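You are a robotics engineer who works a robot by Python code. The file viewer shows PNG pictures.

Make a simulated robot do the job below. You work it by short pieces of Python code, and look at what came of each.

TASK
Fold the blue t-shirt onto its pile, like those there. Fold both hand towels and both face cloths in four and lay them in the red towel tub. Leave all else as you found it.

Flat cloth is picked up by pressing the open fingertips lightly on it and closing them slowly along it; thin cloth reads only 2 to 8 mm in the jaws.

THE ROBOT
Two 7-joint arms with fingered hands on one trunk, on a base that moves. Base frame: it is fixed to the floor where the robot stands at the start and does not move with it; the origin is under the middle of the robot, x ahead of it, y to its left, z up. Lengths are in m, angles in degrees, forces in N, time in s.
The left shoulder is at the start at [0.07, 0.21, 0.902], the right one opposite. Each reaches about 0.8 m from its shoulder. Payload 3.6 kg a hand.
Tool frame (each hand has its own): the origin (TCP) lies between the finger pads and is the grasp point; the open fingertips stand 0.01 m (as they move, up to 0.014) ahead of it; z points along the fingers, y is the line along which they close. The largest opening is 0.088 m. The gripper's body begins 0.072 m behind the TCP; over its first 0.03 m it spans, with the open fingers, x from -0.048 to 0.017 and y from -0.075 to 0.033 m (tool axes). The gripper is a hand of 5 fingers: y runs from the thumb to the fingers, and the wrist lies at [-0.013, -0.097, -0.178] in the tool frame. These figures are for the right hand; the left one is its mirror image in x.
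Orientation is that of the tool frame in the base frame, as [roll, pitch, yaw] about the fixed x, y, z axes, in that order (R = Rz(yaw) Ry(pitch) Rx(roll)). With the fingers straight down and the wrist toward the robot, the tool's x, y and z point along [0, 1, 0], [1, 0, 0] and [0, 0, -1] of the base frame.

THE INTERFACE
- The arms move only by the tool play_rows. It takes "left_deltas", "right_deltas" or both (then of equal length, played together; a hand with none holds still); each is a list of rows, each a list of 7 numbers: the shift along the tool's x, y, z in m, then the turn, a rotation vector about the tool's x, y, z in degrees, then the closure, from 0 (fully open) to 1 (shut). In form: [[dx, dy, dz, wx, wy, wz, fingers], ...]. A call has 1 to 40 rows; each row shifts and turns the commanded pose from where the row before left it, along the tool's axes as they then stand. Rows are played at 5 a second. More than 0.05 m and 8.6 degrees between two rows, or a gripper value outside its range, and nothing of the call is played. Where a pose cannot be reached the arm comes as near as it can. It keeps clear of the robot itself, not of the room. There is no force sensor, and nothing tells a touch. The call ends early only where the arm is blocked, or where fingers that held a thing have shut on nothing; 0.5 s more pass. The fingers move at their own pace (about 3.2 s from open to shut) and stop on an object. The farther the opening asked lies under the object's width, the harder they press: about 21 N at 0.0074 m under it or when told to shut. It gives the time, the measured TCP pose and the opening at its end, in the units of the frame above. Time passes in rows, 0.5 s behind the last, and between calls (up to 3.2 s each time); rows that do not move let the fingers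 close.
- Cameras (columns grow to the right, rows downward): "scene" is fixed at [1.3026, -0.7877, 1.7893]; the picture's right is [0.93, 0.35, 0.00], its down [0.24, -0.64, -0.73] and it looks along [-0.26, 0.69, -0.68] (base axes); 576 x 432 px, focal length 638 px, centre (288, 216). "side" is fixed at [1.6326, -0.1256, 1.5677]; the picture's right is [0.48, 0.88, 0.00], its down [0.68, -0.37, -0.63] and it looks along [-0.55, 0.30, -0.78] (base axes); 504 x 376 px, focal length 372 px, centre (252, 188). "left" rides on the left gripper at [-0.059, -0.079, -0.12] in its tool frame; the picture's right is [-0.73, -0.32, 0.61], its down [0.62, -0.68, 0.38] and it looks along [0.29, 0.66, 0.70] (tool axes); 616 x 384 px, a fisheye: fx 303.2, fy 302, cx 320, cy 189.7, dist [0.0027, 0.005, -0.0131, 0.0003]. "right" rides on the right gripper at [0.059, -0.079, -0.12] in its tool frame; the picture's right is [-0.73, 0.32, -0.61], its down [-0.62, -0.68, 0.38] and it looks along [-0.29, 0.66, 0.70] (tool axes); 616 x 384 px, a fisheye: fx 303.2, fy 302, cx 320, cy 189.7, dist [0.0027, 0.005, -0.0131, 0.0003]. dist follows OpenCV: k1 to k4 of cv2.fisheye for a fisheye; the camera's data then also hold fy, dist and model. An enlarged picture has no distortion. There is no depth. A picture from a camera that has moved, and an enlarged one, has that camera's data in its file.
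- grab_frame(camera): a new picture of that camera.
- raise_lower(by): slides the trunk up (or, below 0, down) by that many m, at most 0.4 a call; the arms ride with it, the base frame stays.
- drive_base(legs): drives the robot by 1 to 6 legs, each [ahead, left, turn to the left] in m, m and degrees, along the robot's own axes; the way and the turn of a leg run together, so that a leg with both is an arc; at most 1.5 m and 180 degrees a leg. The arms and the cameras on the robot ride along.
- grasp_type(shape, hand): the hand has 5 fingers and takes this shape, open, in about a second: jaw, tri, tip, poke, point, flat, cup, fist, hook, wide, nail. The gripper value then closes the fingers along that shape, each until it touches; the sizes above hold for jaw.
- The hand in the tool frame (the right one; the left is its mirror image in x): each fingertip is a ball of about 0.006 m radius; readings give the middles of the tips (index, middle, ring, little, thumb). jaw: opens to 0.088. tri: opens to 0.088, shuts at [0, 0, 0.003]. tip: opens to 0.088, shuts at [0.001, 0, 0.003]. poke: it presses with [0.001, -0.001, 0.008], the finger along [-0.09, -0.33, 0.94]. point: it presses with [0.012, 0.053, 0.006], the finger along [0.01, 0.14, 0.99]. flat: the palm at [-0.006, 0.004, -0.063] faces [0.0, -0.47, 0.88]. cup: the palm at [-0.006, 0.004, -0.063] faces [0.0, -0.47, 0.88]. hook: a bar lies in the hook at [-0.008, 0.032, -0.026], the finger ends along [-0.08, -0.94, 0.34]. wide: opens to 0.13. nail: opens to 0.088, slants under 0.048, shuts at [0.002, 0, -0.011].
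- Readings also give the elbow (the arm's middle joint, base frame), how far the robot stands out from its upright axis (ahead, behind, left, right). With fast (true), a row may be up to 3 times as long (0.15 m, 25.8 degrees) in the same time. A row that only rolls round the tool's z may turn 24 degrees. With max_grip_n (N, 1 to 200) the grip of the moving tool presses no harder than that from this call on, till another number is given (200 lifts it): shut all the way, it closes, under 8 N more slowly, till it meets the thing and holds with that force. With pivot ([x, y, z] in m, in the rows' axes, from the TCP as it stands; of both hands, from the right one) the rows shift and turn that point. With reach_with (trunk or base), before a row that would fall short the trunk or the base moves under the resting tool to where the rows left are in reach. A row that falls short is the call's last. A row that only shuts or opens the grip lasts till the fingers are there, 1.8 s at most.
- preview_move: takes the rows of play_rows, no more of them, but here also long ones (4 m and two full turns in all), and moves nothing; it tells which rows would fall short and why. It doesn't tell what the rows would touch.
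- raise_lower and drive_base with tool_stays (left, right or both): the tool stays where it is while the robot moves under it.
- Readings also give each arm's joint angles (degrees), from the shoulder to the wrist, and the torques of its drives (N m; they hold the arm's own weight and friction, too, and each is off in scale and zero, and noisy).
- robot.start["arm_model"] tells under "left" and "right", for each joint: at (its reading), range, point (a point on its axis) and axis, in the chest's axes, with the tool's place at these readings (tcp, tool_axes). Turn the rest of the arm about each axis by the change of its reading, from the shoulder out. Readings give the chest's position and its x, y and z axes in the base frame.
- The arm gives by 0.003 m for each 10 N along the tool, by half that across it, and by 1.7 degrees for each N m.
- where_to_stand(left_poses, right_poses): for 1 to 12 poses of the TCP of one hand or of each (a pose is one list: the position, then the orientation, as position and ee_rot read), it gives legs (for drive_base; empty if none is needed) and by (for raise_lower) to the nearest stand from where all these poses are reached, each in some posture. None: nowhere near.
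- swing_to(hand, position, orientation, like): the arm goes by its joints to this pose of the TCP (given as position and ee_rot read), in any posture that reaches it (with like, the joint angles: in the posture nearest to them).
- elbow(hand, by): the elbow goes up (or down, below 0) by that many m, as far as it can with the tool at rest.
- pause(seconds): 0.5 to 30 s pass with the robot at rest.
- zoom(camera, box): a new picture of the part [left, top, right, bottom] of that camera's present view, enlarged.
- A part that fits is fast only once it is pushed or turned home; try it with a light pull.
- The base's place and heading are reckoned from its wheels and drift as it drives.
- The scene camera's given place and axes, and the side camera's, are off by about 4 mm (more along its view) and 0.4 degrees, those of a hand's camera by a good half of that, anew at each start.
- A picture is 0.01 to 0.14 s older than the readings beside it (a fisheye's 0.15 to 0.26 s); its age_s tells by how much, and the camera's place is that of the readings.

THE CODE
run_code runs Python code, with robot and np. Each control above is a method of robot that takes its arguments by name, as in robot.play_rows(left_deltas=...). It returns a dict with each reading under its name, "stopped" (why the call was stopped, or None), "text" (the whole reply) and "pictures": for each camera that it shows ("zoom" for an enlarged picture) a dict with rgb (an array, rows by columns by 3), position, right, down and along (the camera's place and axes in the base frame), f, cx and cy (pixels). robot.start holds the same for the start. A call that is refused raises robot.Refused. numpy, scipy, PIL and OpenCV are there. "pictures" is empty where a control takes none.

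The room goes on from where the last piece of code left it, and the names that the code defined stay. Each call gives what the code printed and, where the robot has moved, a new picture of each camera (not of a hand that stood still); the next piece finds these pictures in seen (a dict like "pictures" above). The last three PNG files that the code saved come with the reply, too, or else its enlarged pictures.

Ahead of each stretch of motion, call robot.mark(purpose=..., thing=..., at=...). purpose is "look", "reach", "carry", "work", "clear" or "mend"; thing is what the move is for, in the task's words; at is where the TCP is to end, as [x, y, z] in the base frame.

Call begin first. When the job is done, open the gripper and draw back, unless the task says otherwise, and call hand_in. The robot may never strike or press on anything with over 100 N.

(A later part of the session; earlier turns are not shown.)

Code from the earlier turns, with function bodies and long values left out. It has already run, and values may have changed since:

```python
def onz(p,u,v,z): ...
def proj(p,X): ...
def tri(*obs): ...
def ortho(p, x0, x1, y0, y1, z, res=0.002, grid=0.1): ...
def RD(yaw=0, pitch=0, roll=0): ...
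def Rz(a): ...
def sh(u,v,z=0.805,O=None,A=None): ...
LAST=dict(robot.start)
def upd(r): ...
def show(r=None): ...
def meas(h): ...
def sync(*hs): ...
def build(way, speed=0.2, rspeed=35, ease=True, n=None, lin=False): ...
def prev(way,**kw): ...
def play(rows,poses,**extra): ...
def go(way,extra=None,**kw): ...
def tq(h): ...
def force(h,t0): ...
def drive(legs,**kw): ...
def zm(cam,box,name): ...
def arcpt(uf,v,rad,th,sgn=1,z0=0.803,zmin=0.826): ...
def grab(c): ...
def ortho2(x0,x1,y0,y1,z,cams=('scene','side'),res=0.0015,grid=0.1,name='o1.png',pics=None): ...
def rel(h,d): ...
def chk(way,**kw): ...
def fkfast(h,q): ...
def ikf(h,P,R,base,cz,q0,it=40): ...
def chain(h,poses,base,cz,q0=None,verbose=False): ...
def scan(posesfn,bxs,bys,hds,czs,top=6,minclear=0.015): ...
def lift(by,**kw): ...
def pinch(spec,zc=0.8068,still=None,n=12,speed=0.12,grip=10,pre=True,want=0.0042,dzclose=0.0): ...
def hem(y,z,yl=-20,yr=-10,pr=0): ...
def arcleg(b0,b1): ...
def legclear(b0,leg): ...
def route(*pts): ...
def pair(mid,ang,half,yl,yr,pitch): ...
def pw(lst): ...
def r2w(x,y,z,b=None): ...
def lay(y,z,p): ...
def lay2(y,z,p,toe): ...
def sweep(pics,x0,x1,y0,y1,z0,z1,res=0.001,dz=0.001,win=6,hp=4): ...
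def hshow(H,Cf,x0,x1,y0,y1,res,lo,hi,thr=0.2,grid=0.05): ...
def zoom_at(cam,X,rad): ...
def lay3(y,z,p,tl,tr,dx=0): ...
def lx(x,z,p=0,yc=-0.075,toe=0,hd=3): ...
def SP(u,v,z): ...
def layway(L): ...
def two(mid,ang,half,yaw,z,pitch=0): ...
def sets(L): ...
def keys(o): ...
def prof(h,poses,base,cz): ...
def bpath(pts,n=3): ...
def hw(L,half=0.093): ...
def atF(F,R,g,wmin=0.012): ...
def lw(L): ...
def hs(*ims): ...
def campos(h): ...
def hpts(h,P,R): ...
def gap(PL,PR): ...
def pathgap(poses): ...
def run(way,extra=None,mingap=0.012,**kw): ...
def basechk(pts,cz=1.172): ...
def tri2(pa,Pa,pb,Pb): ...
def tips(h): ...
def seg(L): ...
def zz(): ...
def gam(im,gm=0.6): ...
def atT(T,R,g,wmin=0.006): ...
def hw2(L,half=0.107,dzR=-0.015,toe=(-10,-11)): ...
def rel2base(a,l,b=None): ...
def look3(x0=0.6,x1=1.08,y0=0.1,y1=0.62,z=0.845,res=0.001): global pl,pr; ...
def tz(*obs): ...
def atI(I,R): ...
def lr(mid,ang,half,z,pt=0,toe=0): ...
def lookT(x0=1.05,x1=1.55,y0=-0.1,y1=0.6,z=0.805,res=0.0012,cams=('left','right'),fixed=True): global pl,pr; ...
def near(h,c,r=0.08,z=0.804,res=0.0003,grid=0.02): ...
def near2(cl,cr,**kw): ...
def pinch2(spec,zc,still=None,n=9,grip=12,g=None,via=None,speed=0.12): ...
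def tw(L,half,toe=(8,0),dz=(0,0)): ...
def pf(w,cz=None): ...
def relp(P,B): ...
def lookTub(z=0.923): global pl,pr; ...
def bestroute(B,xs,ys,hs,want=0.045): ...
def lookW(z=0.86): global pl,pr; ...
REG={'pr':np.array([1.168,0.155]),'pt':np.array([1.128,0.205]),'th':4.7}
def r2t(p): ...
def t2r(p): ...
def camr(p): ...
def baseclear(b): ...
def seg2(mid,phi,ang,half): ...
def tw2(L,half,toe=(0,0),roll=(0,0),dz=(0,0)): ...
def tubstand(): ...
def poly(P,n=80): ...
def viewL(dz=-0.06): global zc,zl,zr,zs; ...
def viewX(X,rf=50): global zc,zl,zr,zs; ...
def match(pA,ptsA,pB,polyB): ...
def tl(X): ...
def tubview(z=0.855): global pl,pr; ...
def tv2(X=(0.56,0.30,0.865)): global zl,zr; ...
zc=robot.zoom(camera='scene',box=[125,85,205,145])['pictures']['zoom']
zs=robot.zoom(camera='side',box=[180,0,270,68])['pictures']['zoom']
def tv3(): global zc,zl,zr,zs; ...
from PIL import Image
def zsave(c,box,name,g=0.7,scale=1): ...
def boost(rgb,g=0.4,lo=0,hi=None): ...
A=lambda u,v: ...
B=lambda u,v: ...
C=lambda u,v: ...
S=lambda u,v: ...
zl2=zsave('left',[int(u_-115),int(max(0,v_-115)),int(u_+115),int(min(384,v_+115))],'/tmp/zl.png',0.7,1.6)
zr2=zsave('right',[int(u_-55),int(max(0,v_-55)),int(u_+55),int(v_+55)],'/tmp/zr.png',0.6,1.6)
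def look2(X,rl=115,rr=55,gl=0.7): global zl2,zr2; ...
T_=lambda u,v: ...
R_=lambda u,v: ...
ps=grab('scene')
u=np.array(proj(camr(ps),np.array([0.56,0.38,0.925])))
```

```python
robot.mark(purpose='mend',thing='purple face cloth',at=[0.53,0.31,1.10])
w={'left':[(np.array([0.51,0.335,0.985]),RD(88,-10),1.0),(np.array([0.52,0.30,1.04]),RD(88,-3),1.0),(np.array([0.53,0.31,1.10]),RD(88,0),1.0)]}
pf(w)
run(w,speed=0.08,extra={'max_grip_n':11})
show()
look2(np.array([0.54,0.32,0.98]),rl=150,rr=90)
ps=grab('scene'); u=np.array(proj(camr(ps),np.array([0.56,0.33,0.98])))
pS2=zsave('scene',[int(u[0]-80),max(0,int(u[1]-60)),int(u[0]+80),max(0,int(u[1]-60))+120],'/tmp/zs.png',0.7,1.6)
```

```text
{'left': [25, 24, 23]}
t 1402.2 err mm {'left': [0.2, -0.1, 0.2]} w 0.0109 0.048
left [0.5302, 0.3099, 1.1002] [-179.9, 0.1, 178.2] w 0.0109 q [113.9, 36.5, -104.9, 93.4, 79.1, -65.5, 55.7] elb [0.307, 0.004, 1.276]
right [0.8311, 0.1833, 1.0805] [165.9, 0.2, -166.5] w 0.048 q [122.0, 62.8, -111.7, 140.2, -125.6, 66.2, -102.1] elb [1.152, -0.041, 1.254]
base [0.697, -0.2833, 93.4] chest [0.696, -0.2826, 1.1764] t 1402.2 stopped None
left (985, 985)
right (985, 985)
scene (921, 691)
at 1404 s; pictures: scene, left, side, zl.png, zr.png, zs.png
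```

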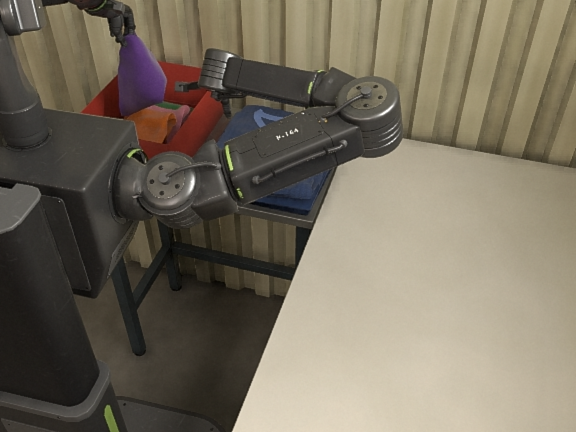

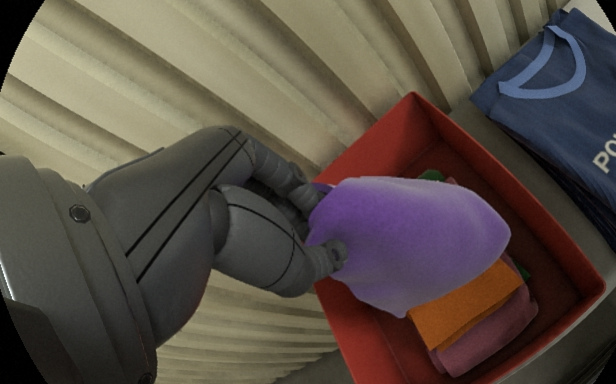

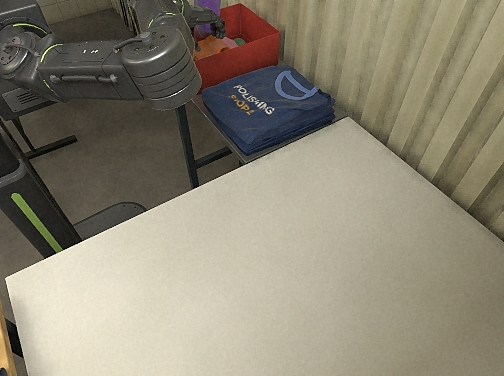

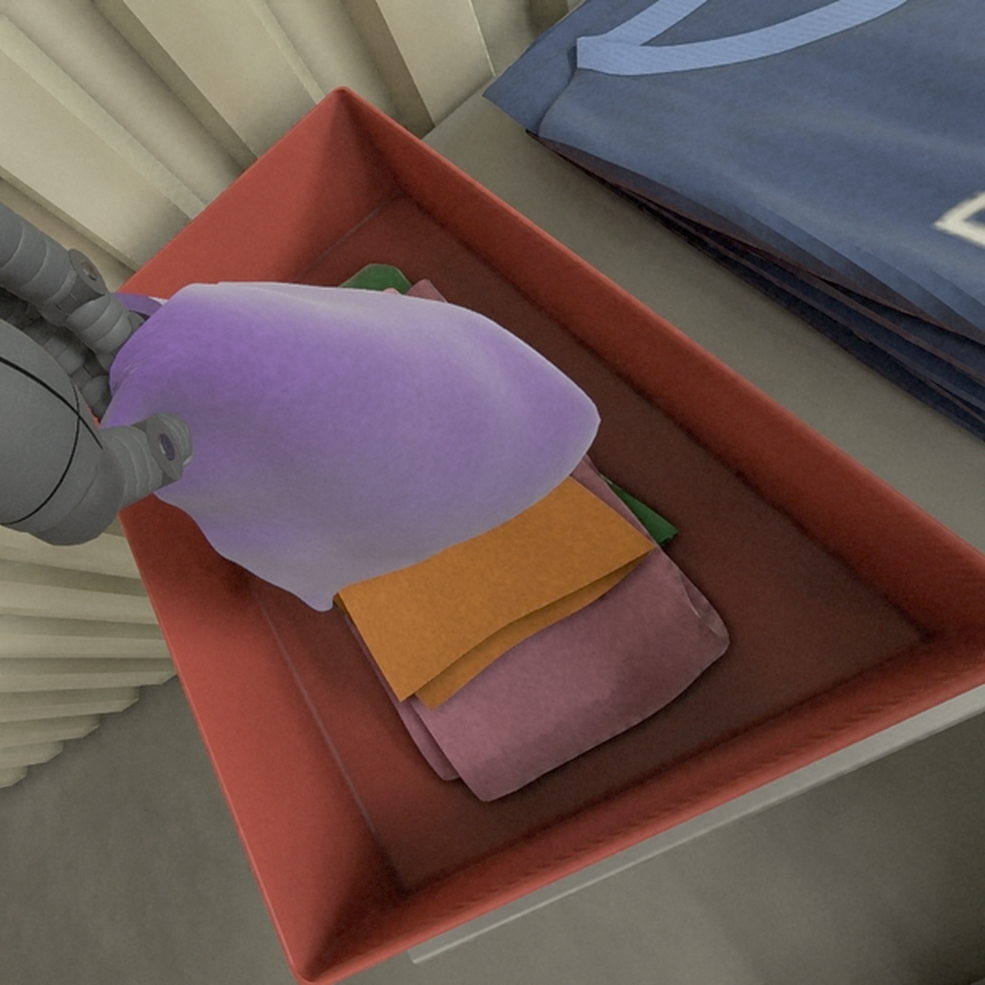

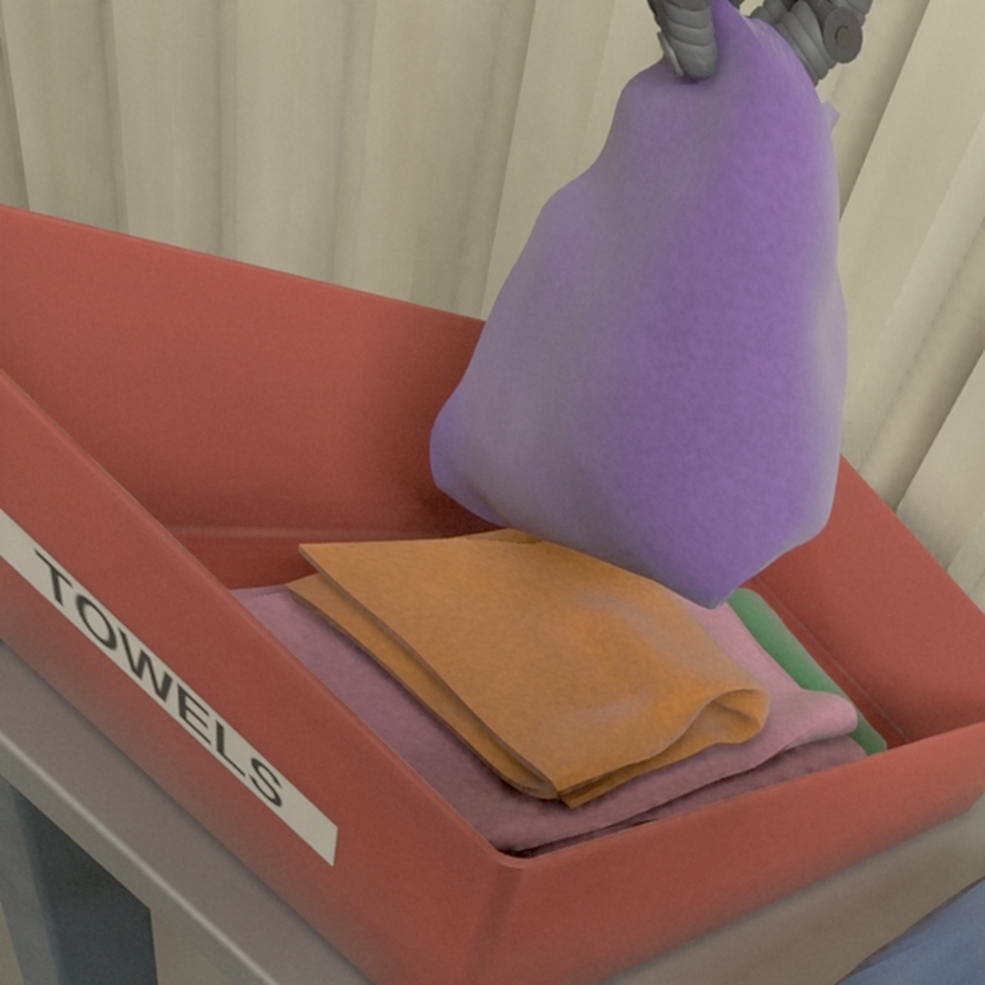

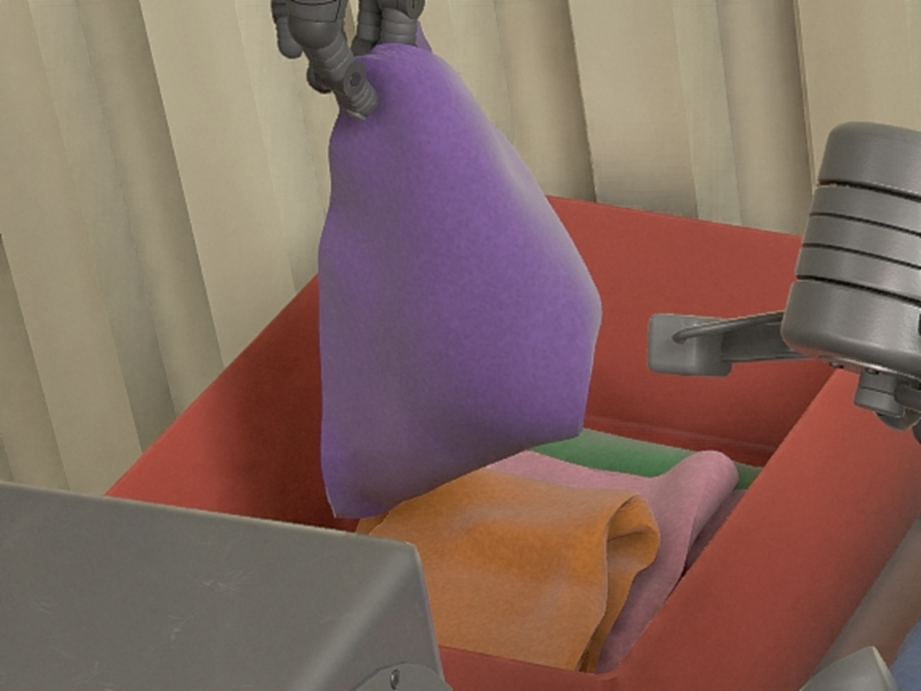

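```python
robot.mark(purpose='mend',thing='purple face cloth',at=[0.54,0.28,1.14])
w={'left':[(np.array([0.535,0.30,1.135]),RD(50,3),1.0),(np.array([0.54,0.28,1.145]),RD(-12,5),1.0)]}
pf(w)
run(w,speed=0.08)
show()
look2(np.array([0.54,0.28,1.06]),rl=150,rr=110)
ps=grab('scene'); u=np.array(proj(camr(ps),np.array([0.56,0.29,1.06])))
pS2=zsave('scene',[int(u[0]-72),max(0,int(u[1]-54)),int(u[0]+72),max(0,int(u[1]-54))+108],'/tmp/zs.png',0.7,1.6)
```

```text
{'left': [27, -25]}
t 1408.6 err mm {'left': [0.8, -0.4, -1.3]} w 0.0043 0.048
left [0.5408, 0.2796, 1.1437] [175.0, -0.2, 82.4] w 0.0043 q [119.4, 25.9, -123.1, 58.0, 163.4, -80.4, -81.3] elb [0.353, 0.02, 1.304]
right [0.8307, 0.1835, 1.0803] [165.9, 0.2, -166.5] w 0.048 q [121.9, 62.8, -111.8, 140.2, -125.7, 66.2, -102.1] elb [1.152, -0.041, 1.255]
base [0.697, -0.2833, 93.4] chest [0.6956, -0.2821, 1.1769] t 1408.6 stopped None
left (985, 985)
right (985, 985)
scene (921, 691)
at 1410 s; pictures: scene, left, side, zl.png, zr.png, zs.png
```

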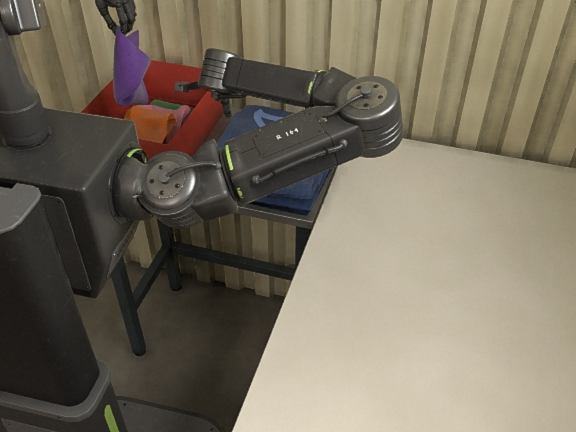

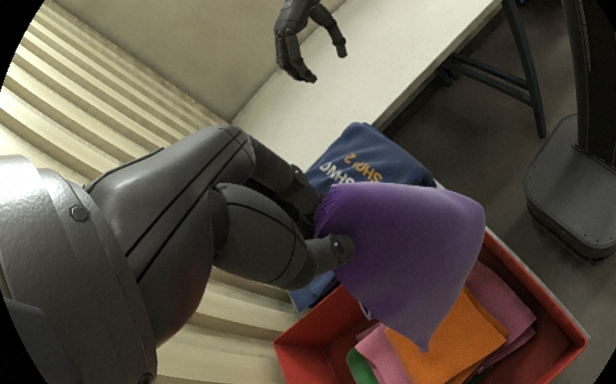

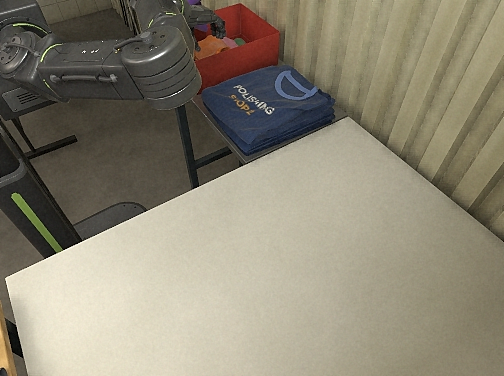

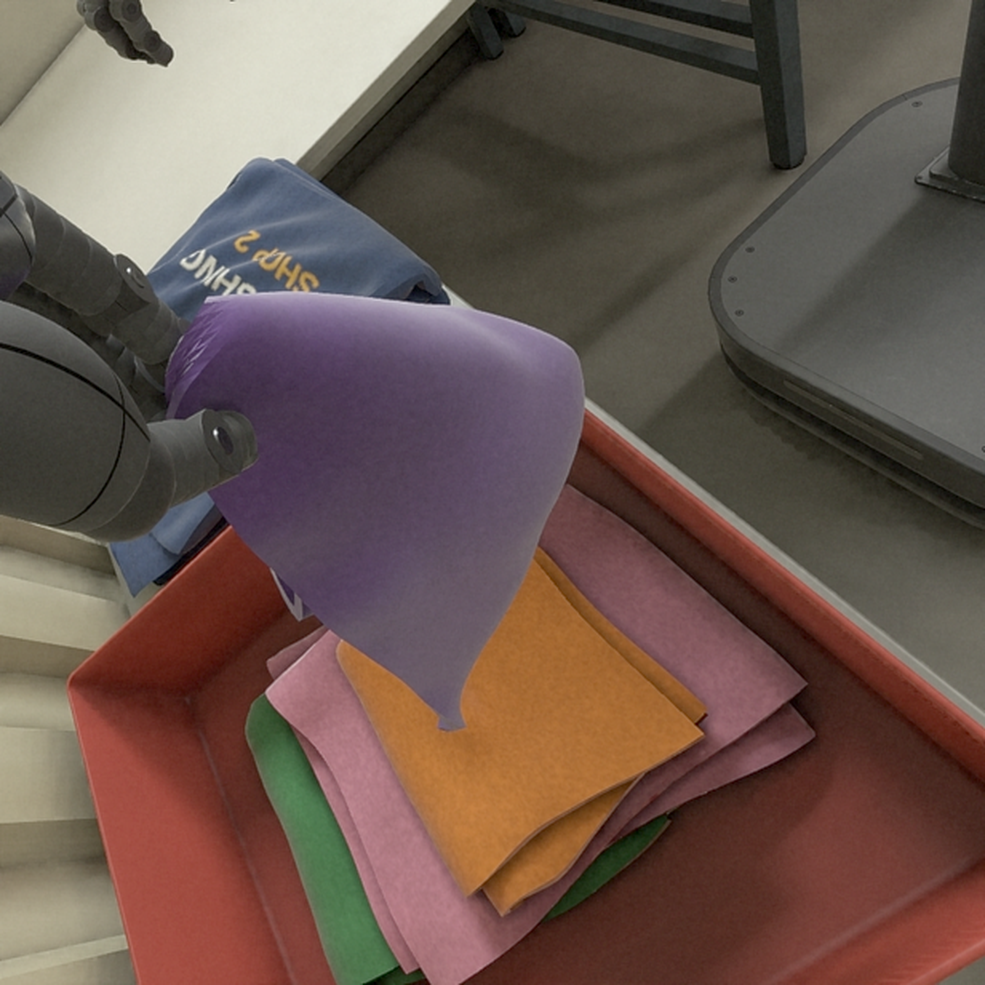

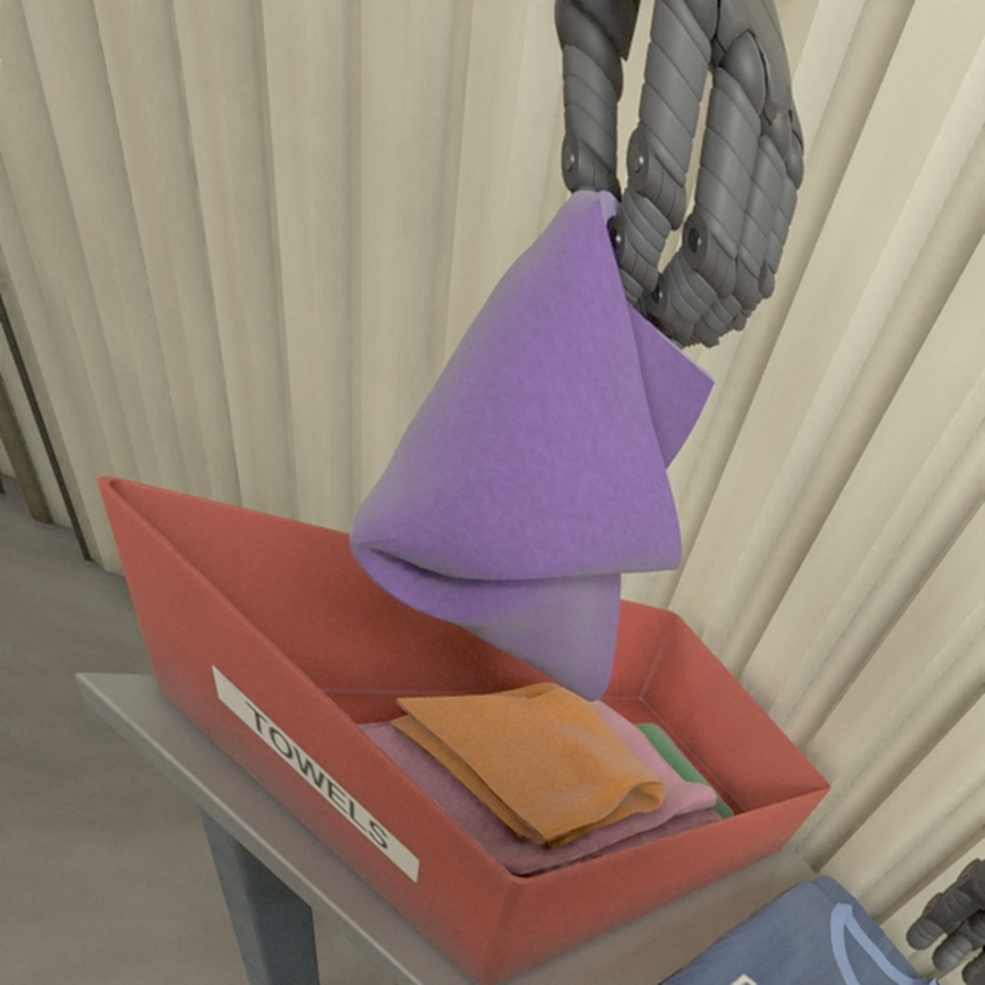

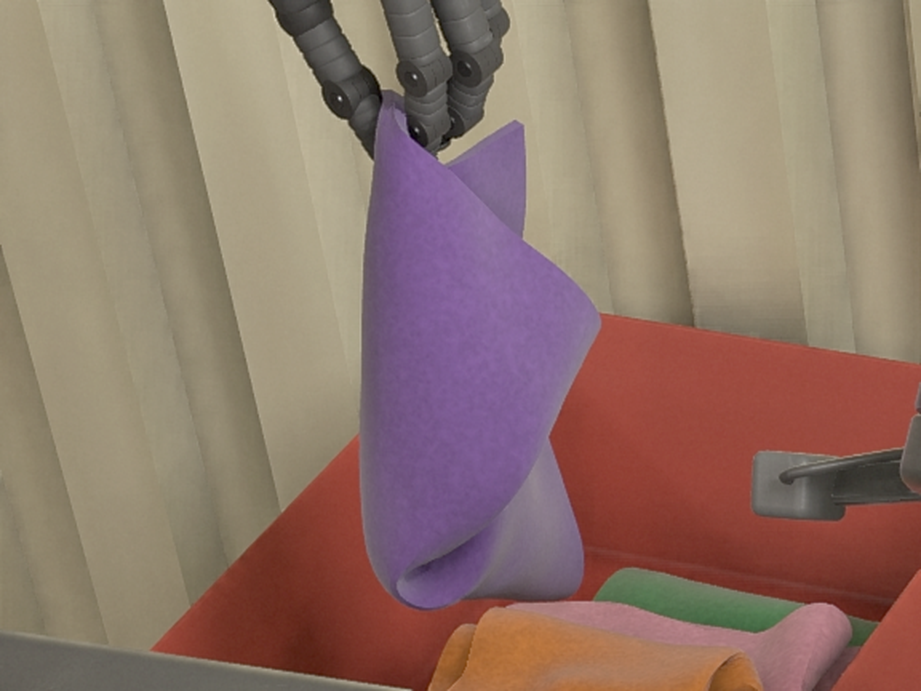

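```python
sync()
P=meas('left')[0]; print(tips('left'), LAST['left_fingertips'])
pr=grab('right'); u_,v_=proj(pr,P); 
z3=zsave('right',[int(max(0,u_-32)),int(max(0,v_-25)),int(max(0,u_-32))+64,int(max(0,v_-25))+64],'/tmp/a.png',0.6,1.3)
z4=zsave('left',[280,165,400,285],'/tmp/b.png',0.5,1.3)
ps=grab('scene'); u=np.array(proj(camr(ps),P+[0.02,0.012,0]))
z5=zsave('scene',[int(u[0]-28),max(0,int(u[1]-16)),int(u[0]+28),max(0,int(u[1]-16))+42],'/tmp/c.png',0.6,1.4)
```

```text
[[0.5502 0.2728 1.1409]
 [0.5485 0.2883 1.1424]
 [0.547  0.3016 1.1454]
 [0.5504 0.3154 1.1542]
 [0.5361 0.2759 1.142 ]] [[-0.0055, 0.0099, 0.0037], [0.0096, 0.0063, 0.0019], [0.0226, 0.0034, -0.0013], [0.0368, 0.0057, -0.0099], [-0.0043, -0.0043, 0.0013]]
right (800, 800)
left (800, 800)
scene (806, 604)
at 1410 s; pictures: a.png, b.png, c.png
```

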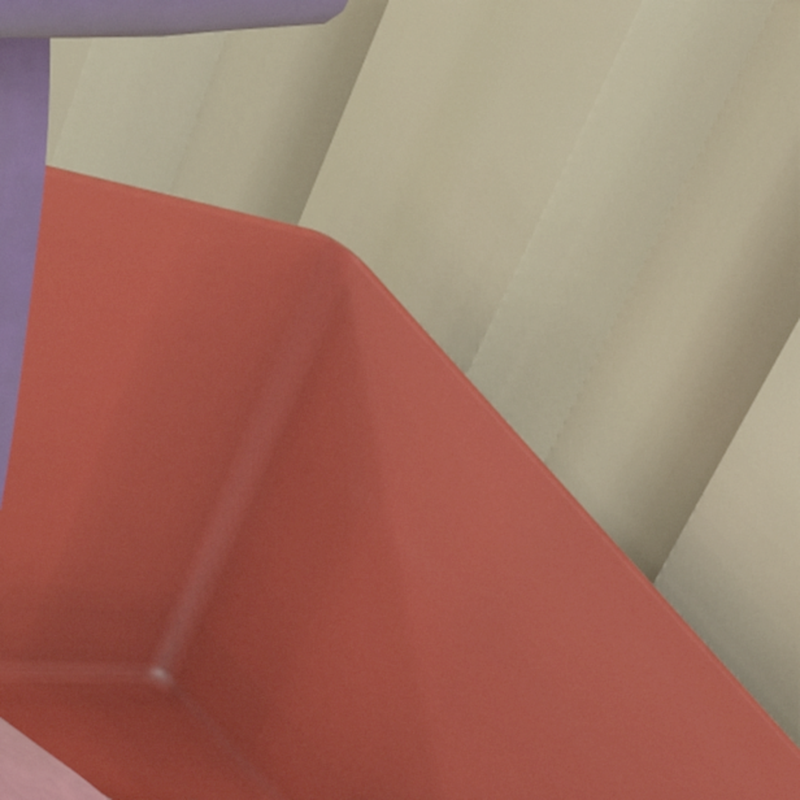

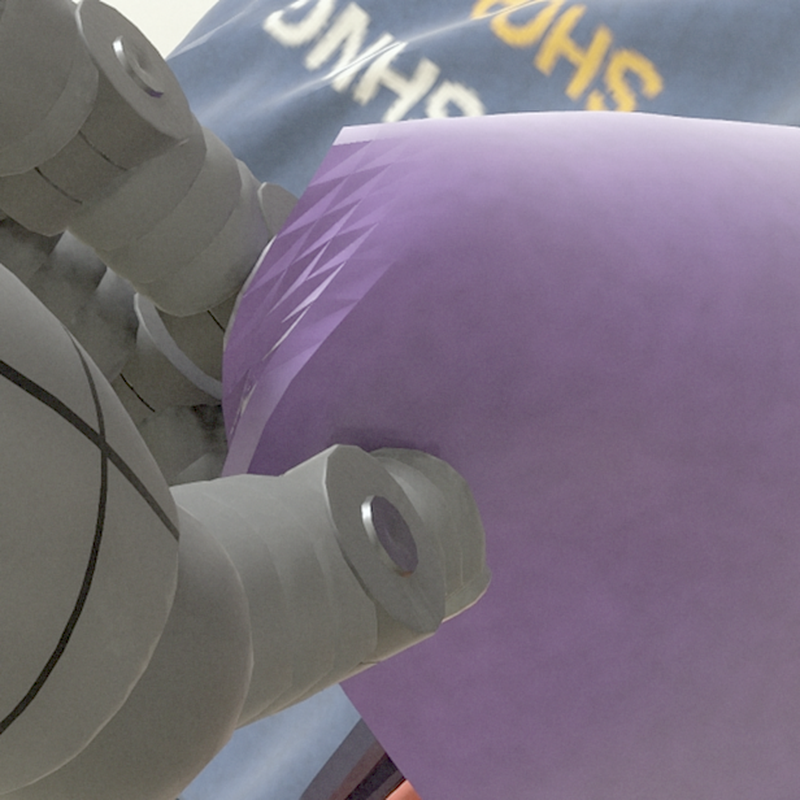

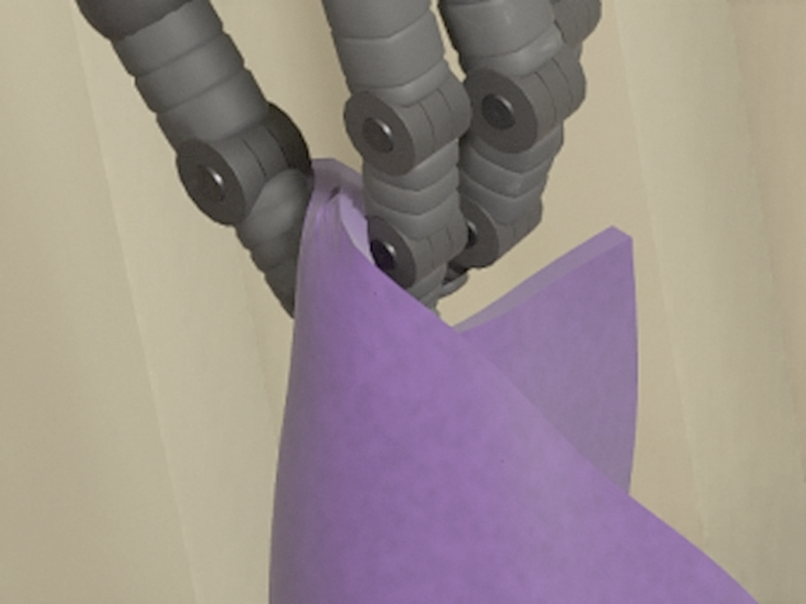

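```python
print(REG)
legs=route((0.70,-0.15,12))
```

```text
{'pr': array([1.168, 0.155]), 'pt': array([1.128, 0.205]), 'th': 4.7}
leg [  0.117   0.085 -81.4  ] clear 0.07
at 1410 s; pictures: none, as the robot has not moved
```

```python
b0=LAST['robot x, y, heading']; leg=legs[0]
for s in np.linspace(0,1,7):
    th=np.radians(leg[2]*s); V=np.eye(2) if abs(th)<1e-6 else np.array([[np.sin(th),-(1-np.cos(th))],[1-np.cos(th),np.sin(th)]])/th
    p=np.array(b0[:2])+Rz(b0[2])[:2,:2]@V@(np.array(leg[:2])*s); b=np.r_[p,b0[2]+leg[2]*s]
    print(np.round(b,2),np.round(rel2base(0.57,0.10,list(b)),2),np.round(rel2base(0.46,-0.16,list(b)),2))
ps=camr(grab('side'))
print('table corner far-left',np.round(onz(ps,349,117,0.80),3),'near-left',np.round(onz(ps,6,278,0.80),3),'side tbl',np.round(onz(ps,245,158,0.80),3))
Image.fromarray(ortho(ps,0.4,1.7,-0.6,0.7,0.80,res=0.0016,grid=0.1)).save('/tmp/o.png')
```

```text
[ 0.7  -0.28 93.4 ] [0.56 0.28] [0.83 0.19]
[ 0.68 -0.26 79.83] [0.69 0.32] [0.92 0.16]
[ 0.68 -0.24 66.27] [0.81 0.32] [1.01 0.12]
[ 0.67 -0.22 52.7 ] [0.94 0.3 ] [1.08 0.05]
[ 0.68 -0.19 39.13] [1.06 0.25] [ 1.13 -0.03]
[ 0.69 -0.17 25.57] [1.16 0.17] [ 1.17 -0.12]
[ 0.7  -0.15 12.  ] [1.24 0.07] [ 1.18 -0.21]
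table corner far-left [1.05  0.543 0.8  ] near-left [ 1.036 -0.47   0.8  ] side tbl [1.019 0.173 0.8  ]
at 1410 s; pictures: o.png
```

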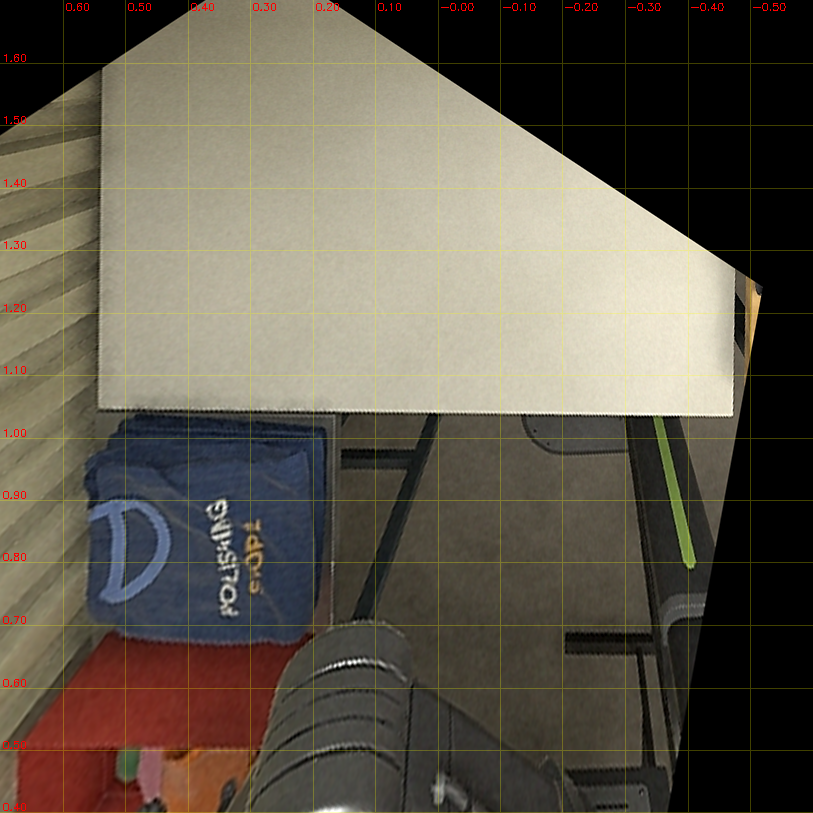

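```python
robot.mark(purpose='mend',thing='purple face cloth',at=[1.24,0.07,1.22])
w={'left':[(np.array([0.555,0.28,1.22]),RD(45,8),1.0)]}
pf(w)
run(w,speed=0.08,rspeed=28)
show(); print(LAST['left_fingertips'])
look2(np.array([0.55,0.28,1.12]),rl=150,rr=110)
```

```text
{'left': [24]}
t 1413.4 err mm {'left': [0.5, -0.3, 0.4]} w 0.0043 0.048
left [0.5555, 0.2797, 1.2204] [172.0, -0.1, 134.9] w 0.0043 q [133.6, 37.5, -117.3, 86.1, 129.5, -49.7, -9.5] elb [0.303, -0.044, 1.346]
right [0.8311, 0.1833, 1.0804] [165.9, 0.2, -166.5] w 0.048 q [121.9, 62.8, -111.8, 140.1, -125.7, 66.1, -102.1] elb [1.152, -0.041, 1.255]
base [0.697, -0.2833, 93.4] chest [0.696, -0.2826, 1.1767] t 1413.4 stopped None
[[-0.0055, 0.0099, 0.0037], [0.0093, 0.0078, 0.0036], [0.0226, 0.0034, -0.0013], [0.0368, 0.0057, -0.0099], [-0.0019, -0.0042, 0.0015]]
left (985, 985)
right (985, 985)
at 1415 s; pictures: scene, left, side, zl.png, zr.png
```

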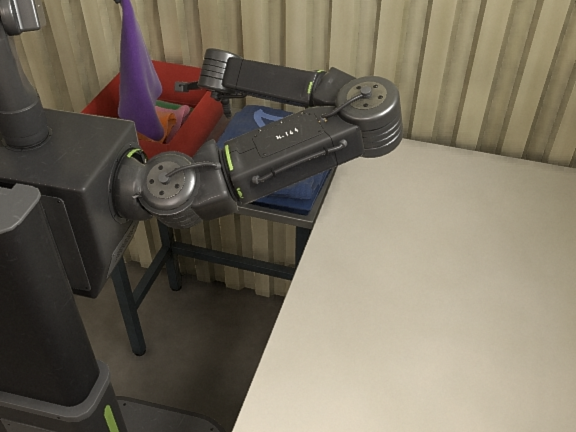

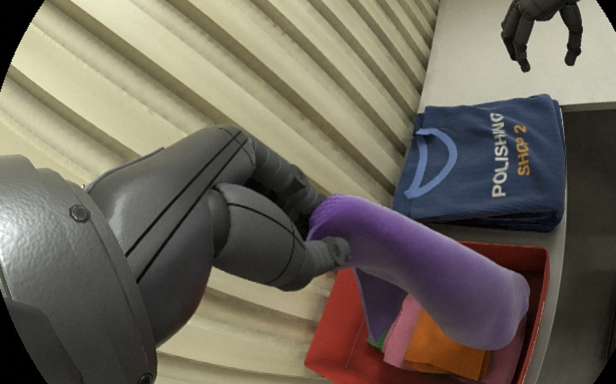

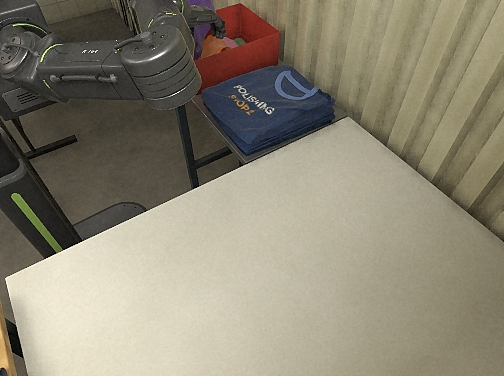

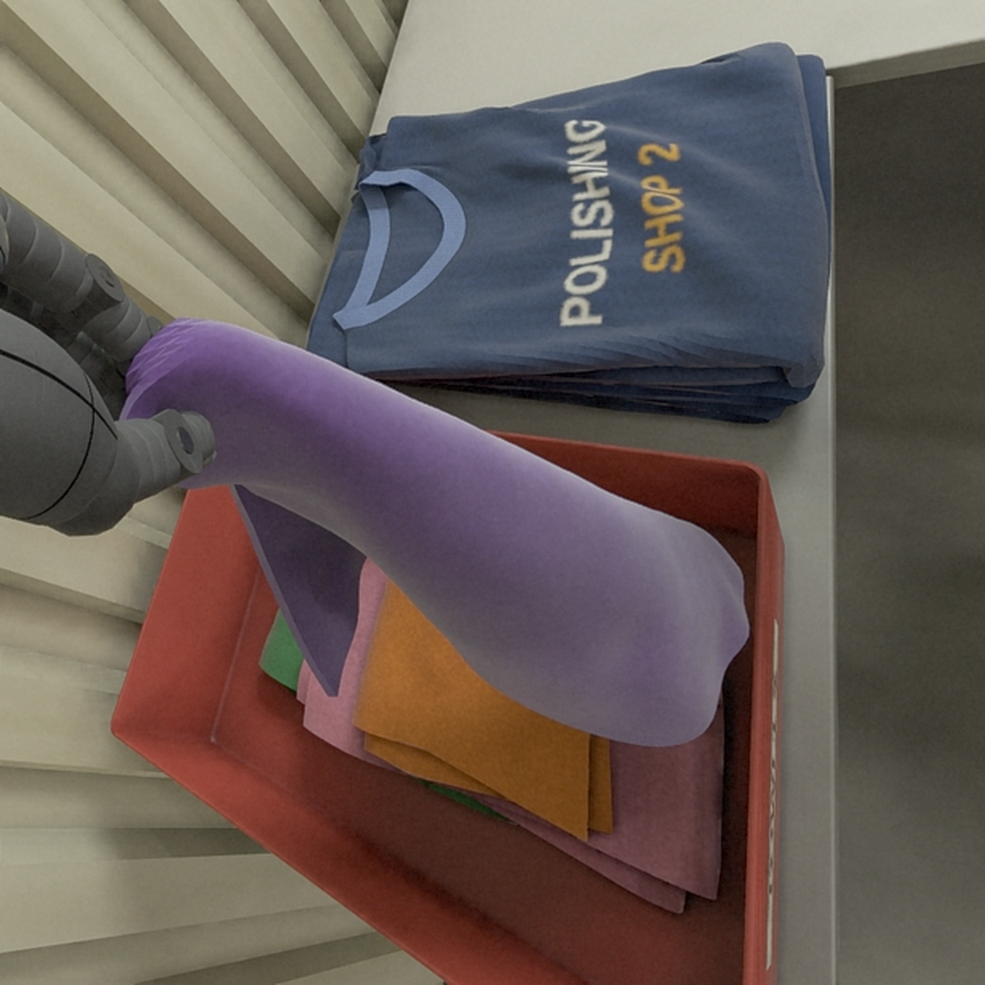

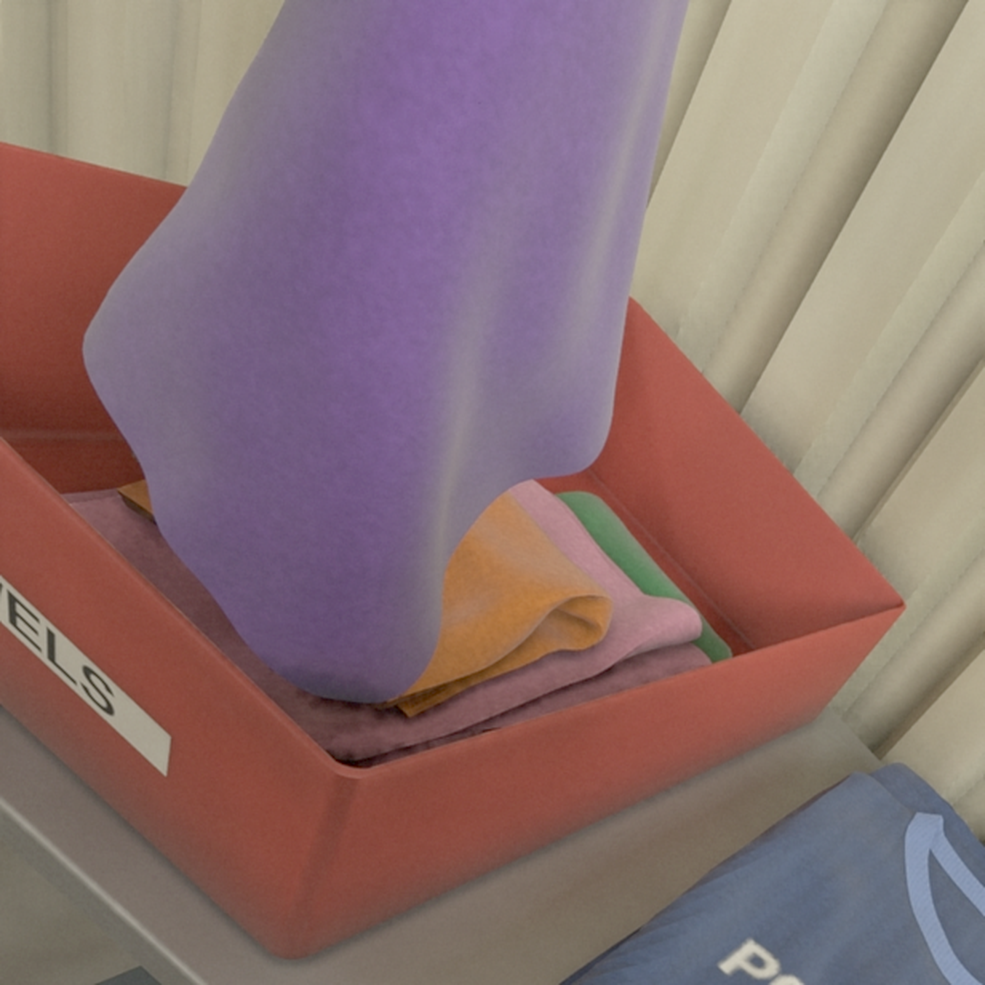

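```python
w={'left':[(np.array([0.565,0.275,1.335]),RD(55,22),1.0)]}
pf(w)
run(w,speed=0.09,rspeed=25)
show()
look2(np.array([0.56,0.28,1.0]),rl=150,rr=90)
```

```text
{'left': [26]}
t 1420.5 err mm {'left': [0.2, -1.2, 0.0]} w 0.0047 0.048
left [0.5652, 0.2738, 1.335] [157.7, -0.3, 144.9] w 0.0047 q [145.9, 37.4, -118.6, 86.7, 126.3, -43.0, 5.4] elb [0.306, -0.083, 1.384]
right [0.8309, 0.1832, 1.0804] [165.9, 0.2, -166.5] w 0.048 q [121.9, 62.8, -111.8, 140.1, -125.6, 66.1, -102.2] elb [1.152, -0.041, 1.2541]
base [0.697, -0.2833, 93.4] chest [0.6958, -0.2829, 1.1766] t 1420.5 stopped None
left (985, 985)
right (985, 985)
at 1422 s; pictures: scene, left, side, zl.png, zr.png
```

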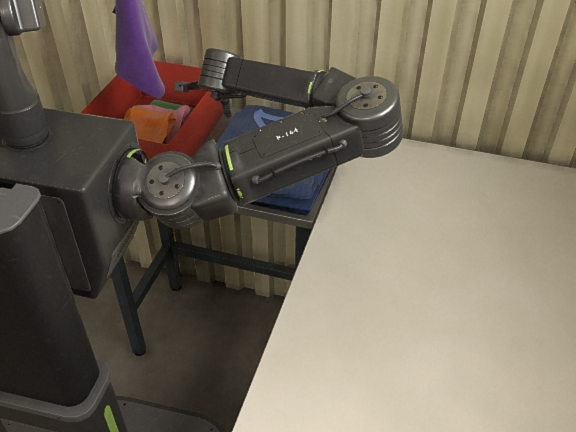

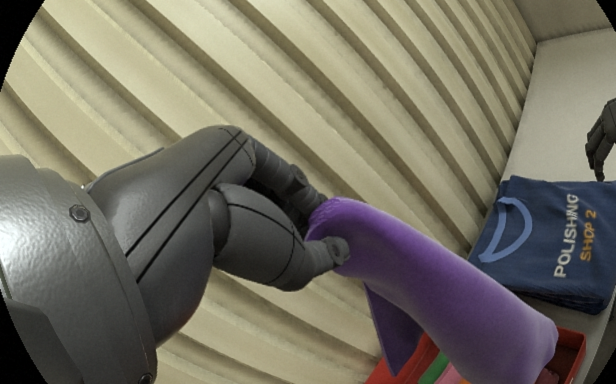

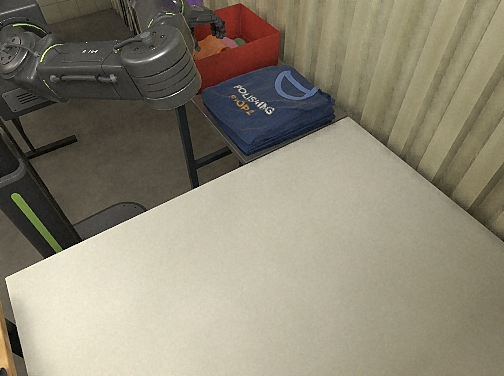

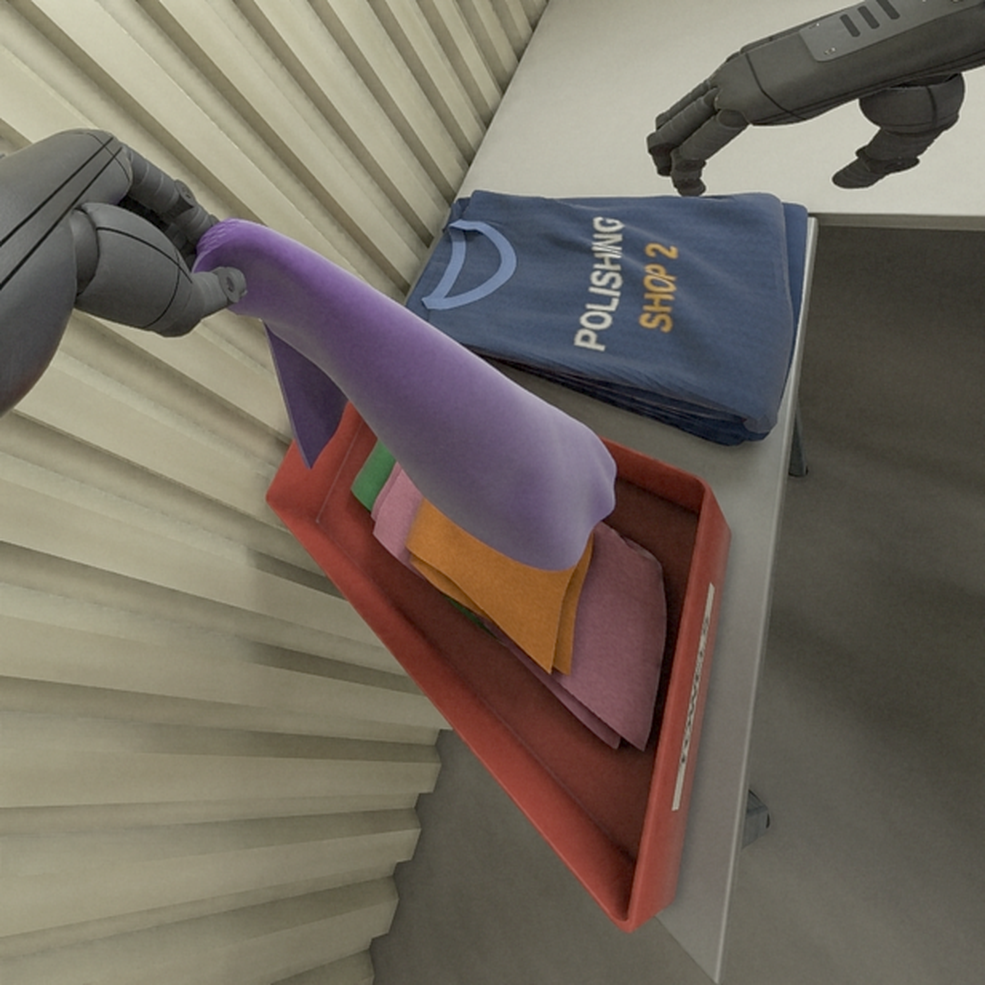

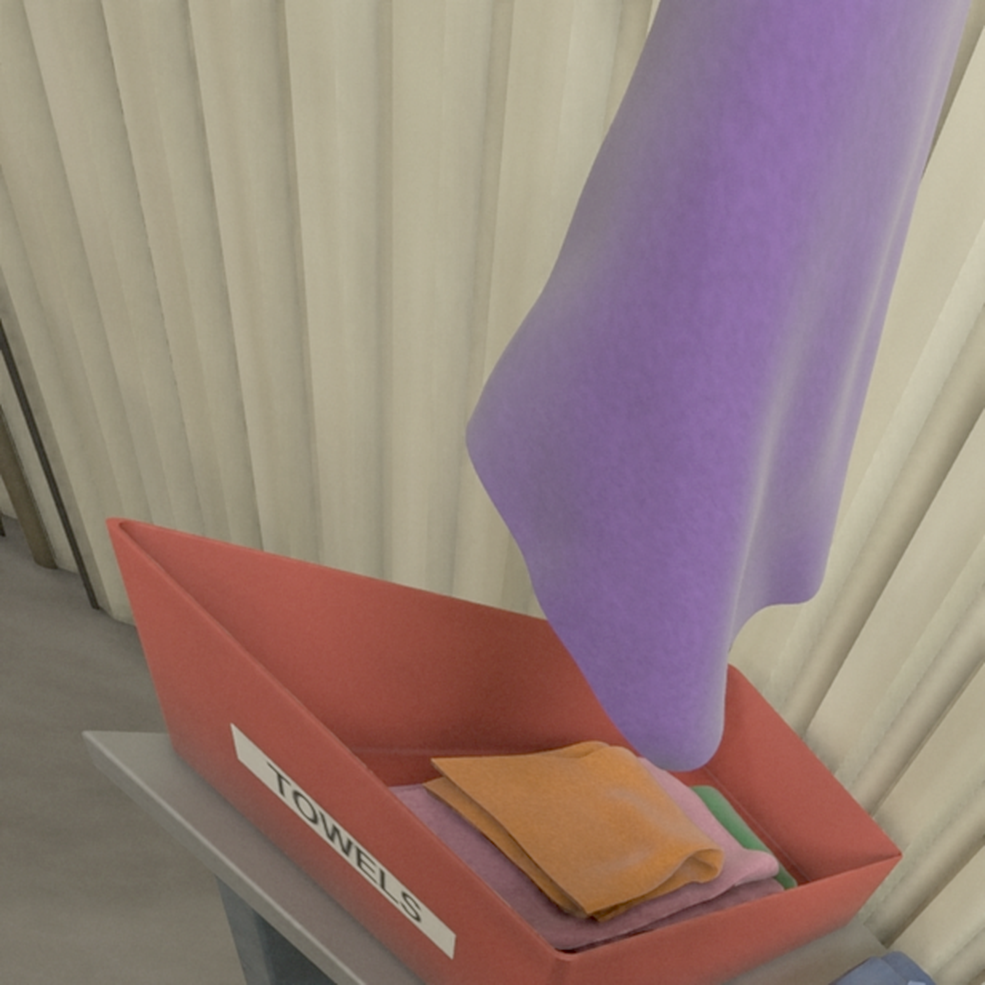

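```python
robot.mark(purpose='mend',thing='purple face cloth',at=[1.24,0.07,1.335])
legs=route((0.70,-0.15,12))
drive(legs)
show()
X=meas('left')[0]-[0,0,0.17]
def viewF(X,rs=85,rd=95,corr=True):
    global zc,zs
    ps=grab('scene'); u=np.array(proj(camr(ps),X)); u[0]=np.clip(u[0],rs*1.33,576-rs*1.33); u[1]=np.clip(u[1],rs,432-rs)
    zc=camr(zsave('scene',[int(u[0]-rs*1.33),int(u[1]-rs),int(u[0]+rs*1.33),int(u[1]+rs)],'/tmp/zs.png',0.75,1.6))
    ps=grab('side'); u=np.array(proj(camr(ps),X)); u[0]=np.clip(u[0],rd*1.33,504-rd*1.33); u[1]=np.clip(u[1],rd,376-rd)
    zs=camr(zsave('side',[int(u[0]-rd*1.33),int(u[1]-rd),int(u[0]+rd*1.33),int(u[1]+rd)],'/tmp/zd.png',0.75,1.8))
viewF(X,rs=120,rd=130)
```

```text
leg [  0.117   0.085 -81.4  ] clear 0.07
drive -> [0.6998, -0.1501, 10.6] t 1426.0 stopped None w 0.0043 0.048
left [1.239, 0.0423, 1.3352] [157.7, -0.3, 61.8] w 0.0043 q [145.9, 37.4, -118.6, 86.7, 126.3, -43.0, 5.5] elb [0.853, 0.257, 1.384]
right [1.1808, -0.2323, 1.0805] [165.9, 0.2, 110.3] w 0.048 q [121.9, 62.8, -111.7, 140.2, -125.6, 66.1, -102.1] elb [0.996, -0.578, 1.254]
base [0.6998, -0.1501, 10.6] chest [0.702, -0.1541, 1.1766] t 1426.0 stopped None
scene (921, 691)
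side (907, 676)
at 1427 s; pictures: scene, right, left, side, zs.png, zd.png
```

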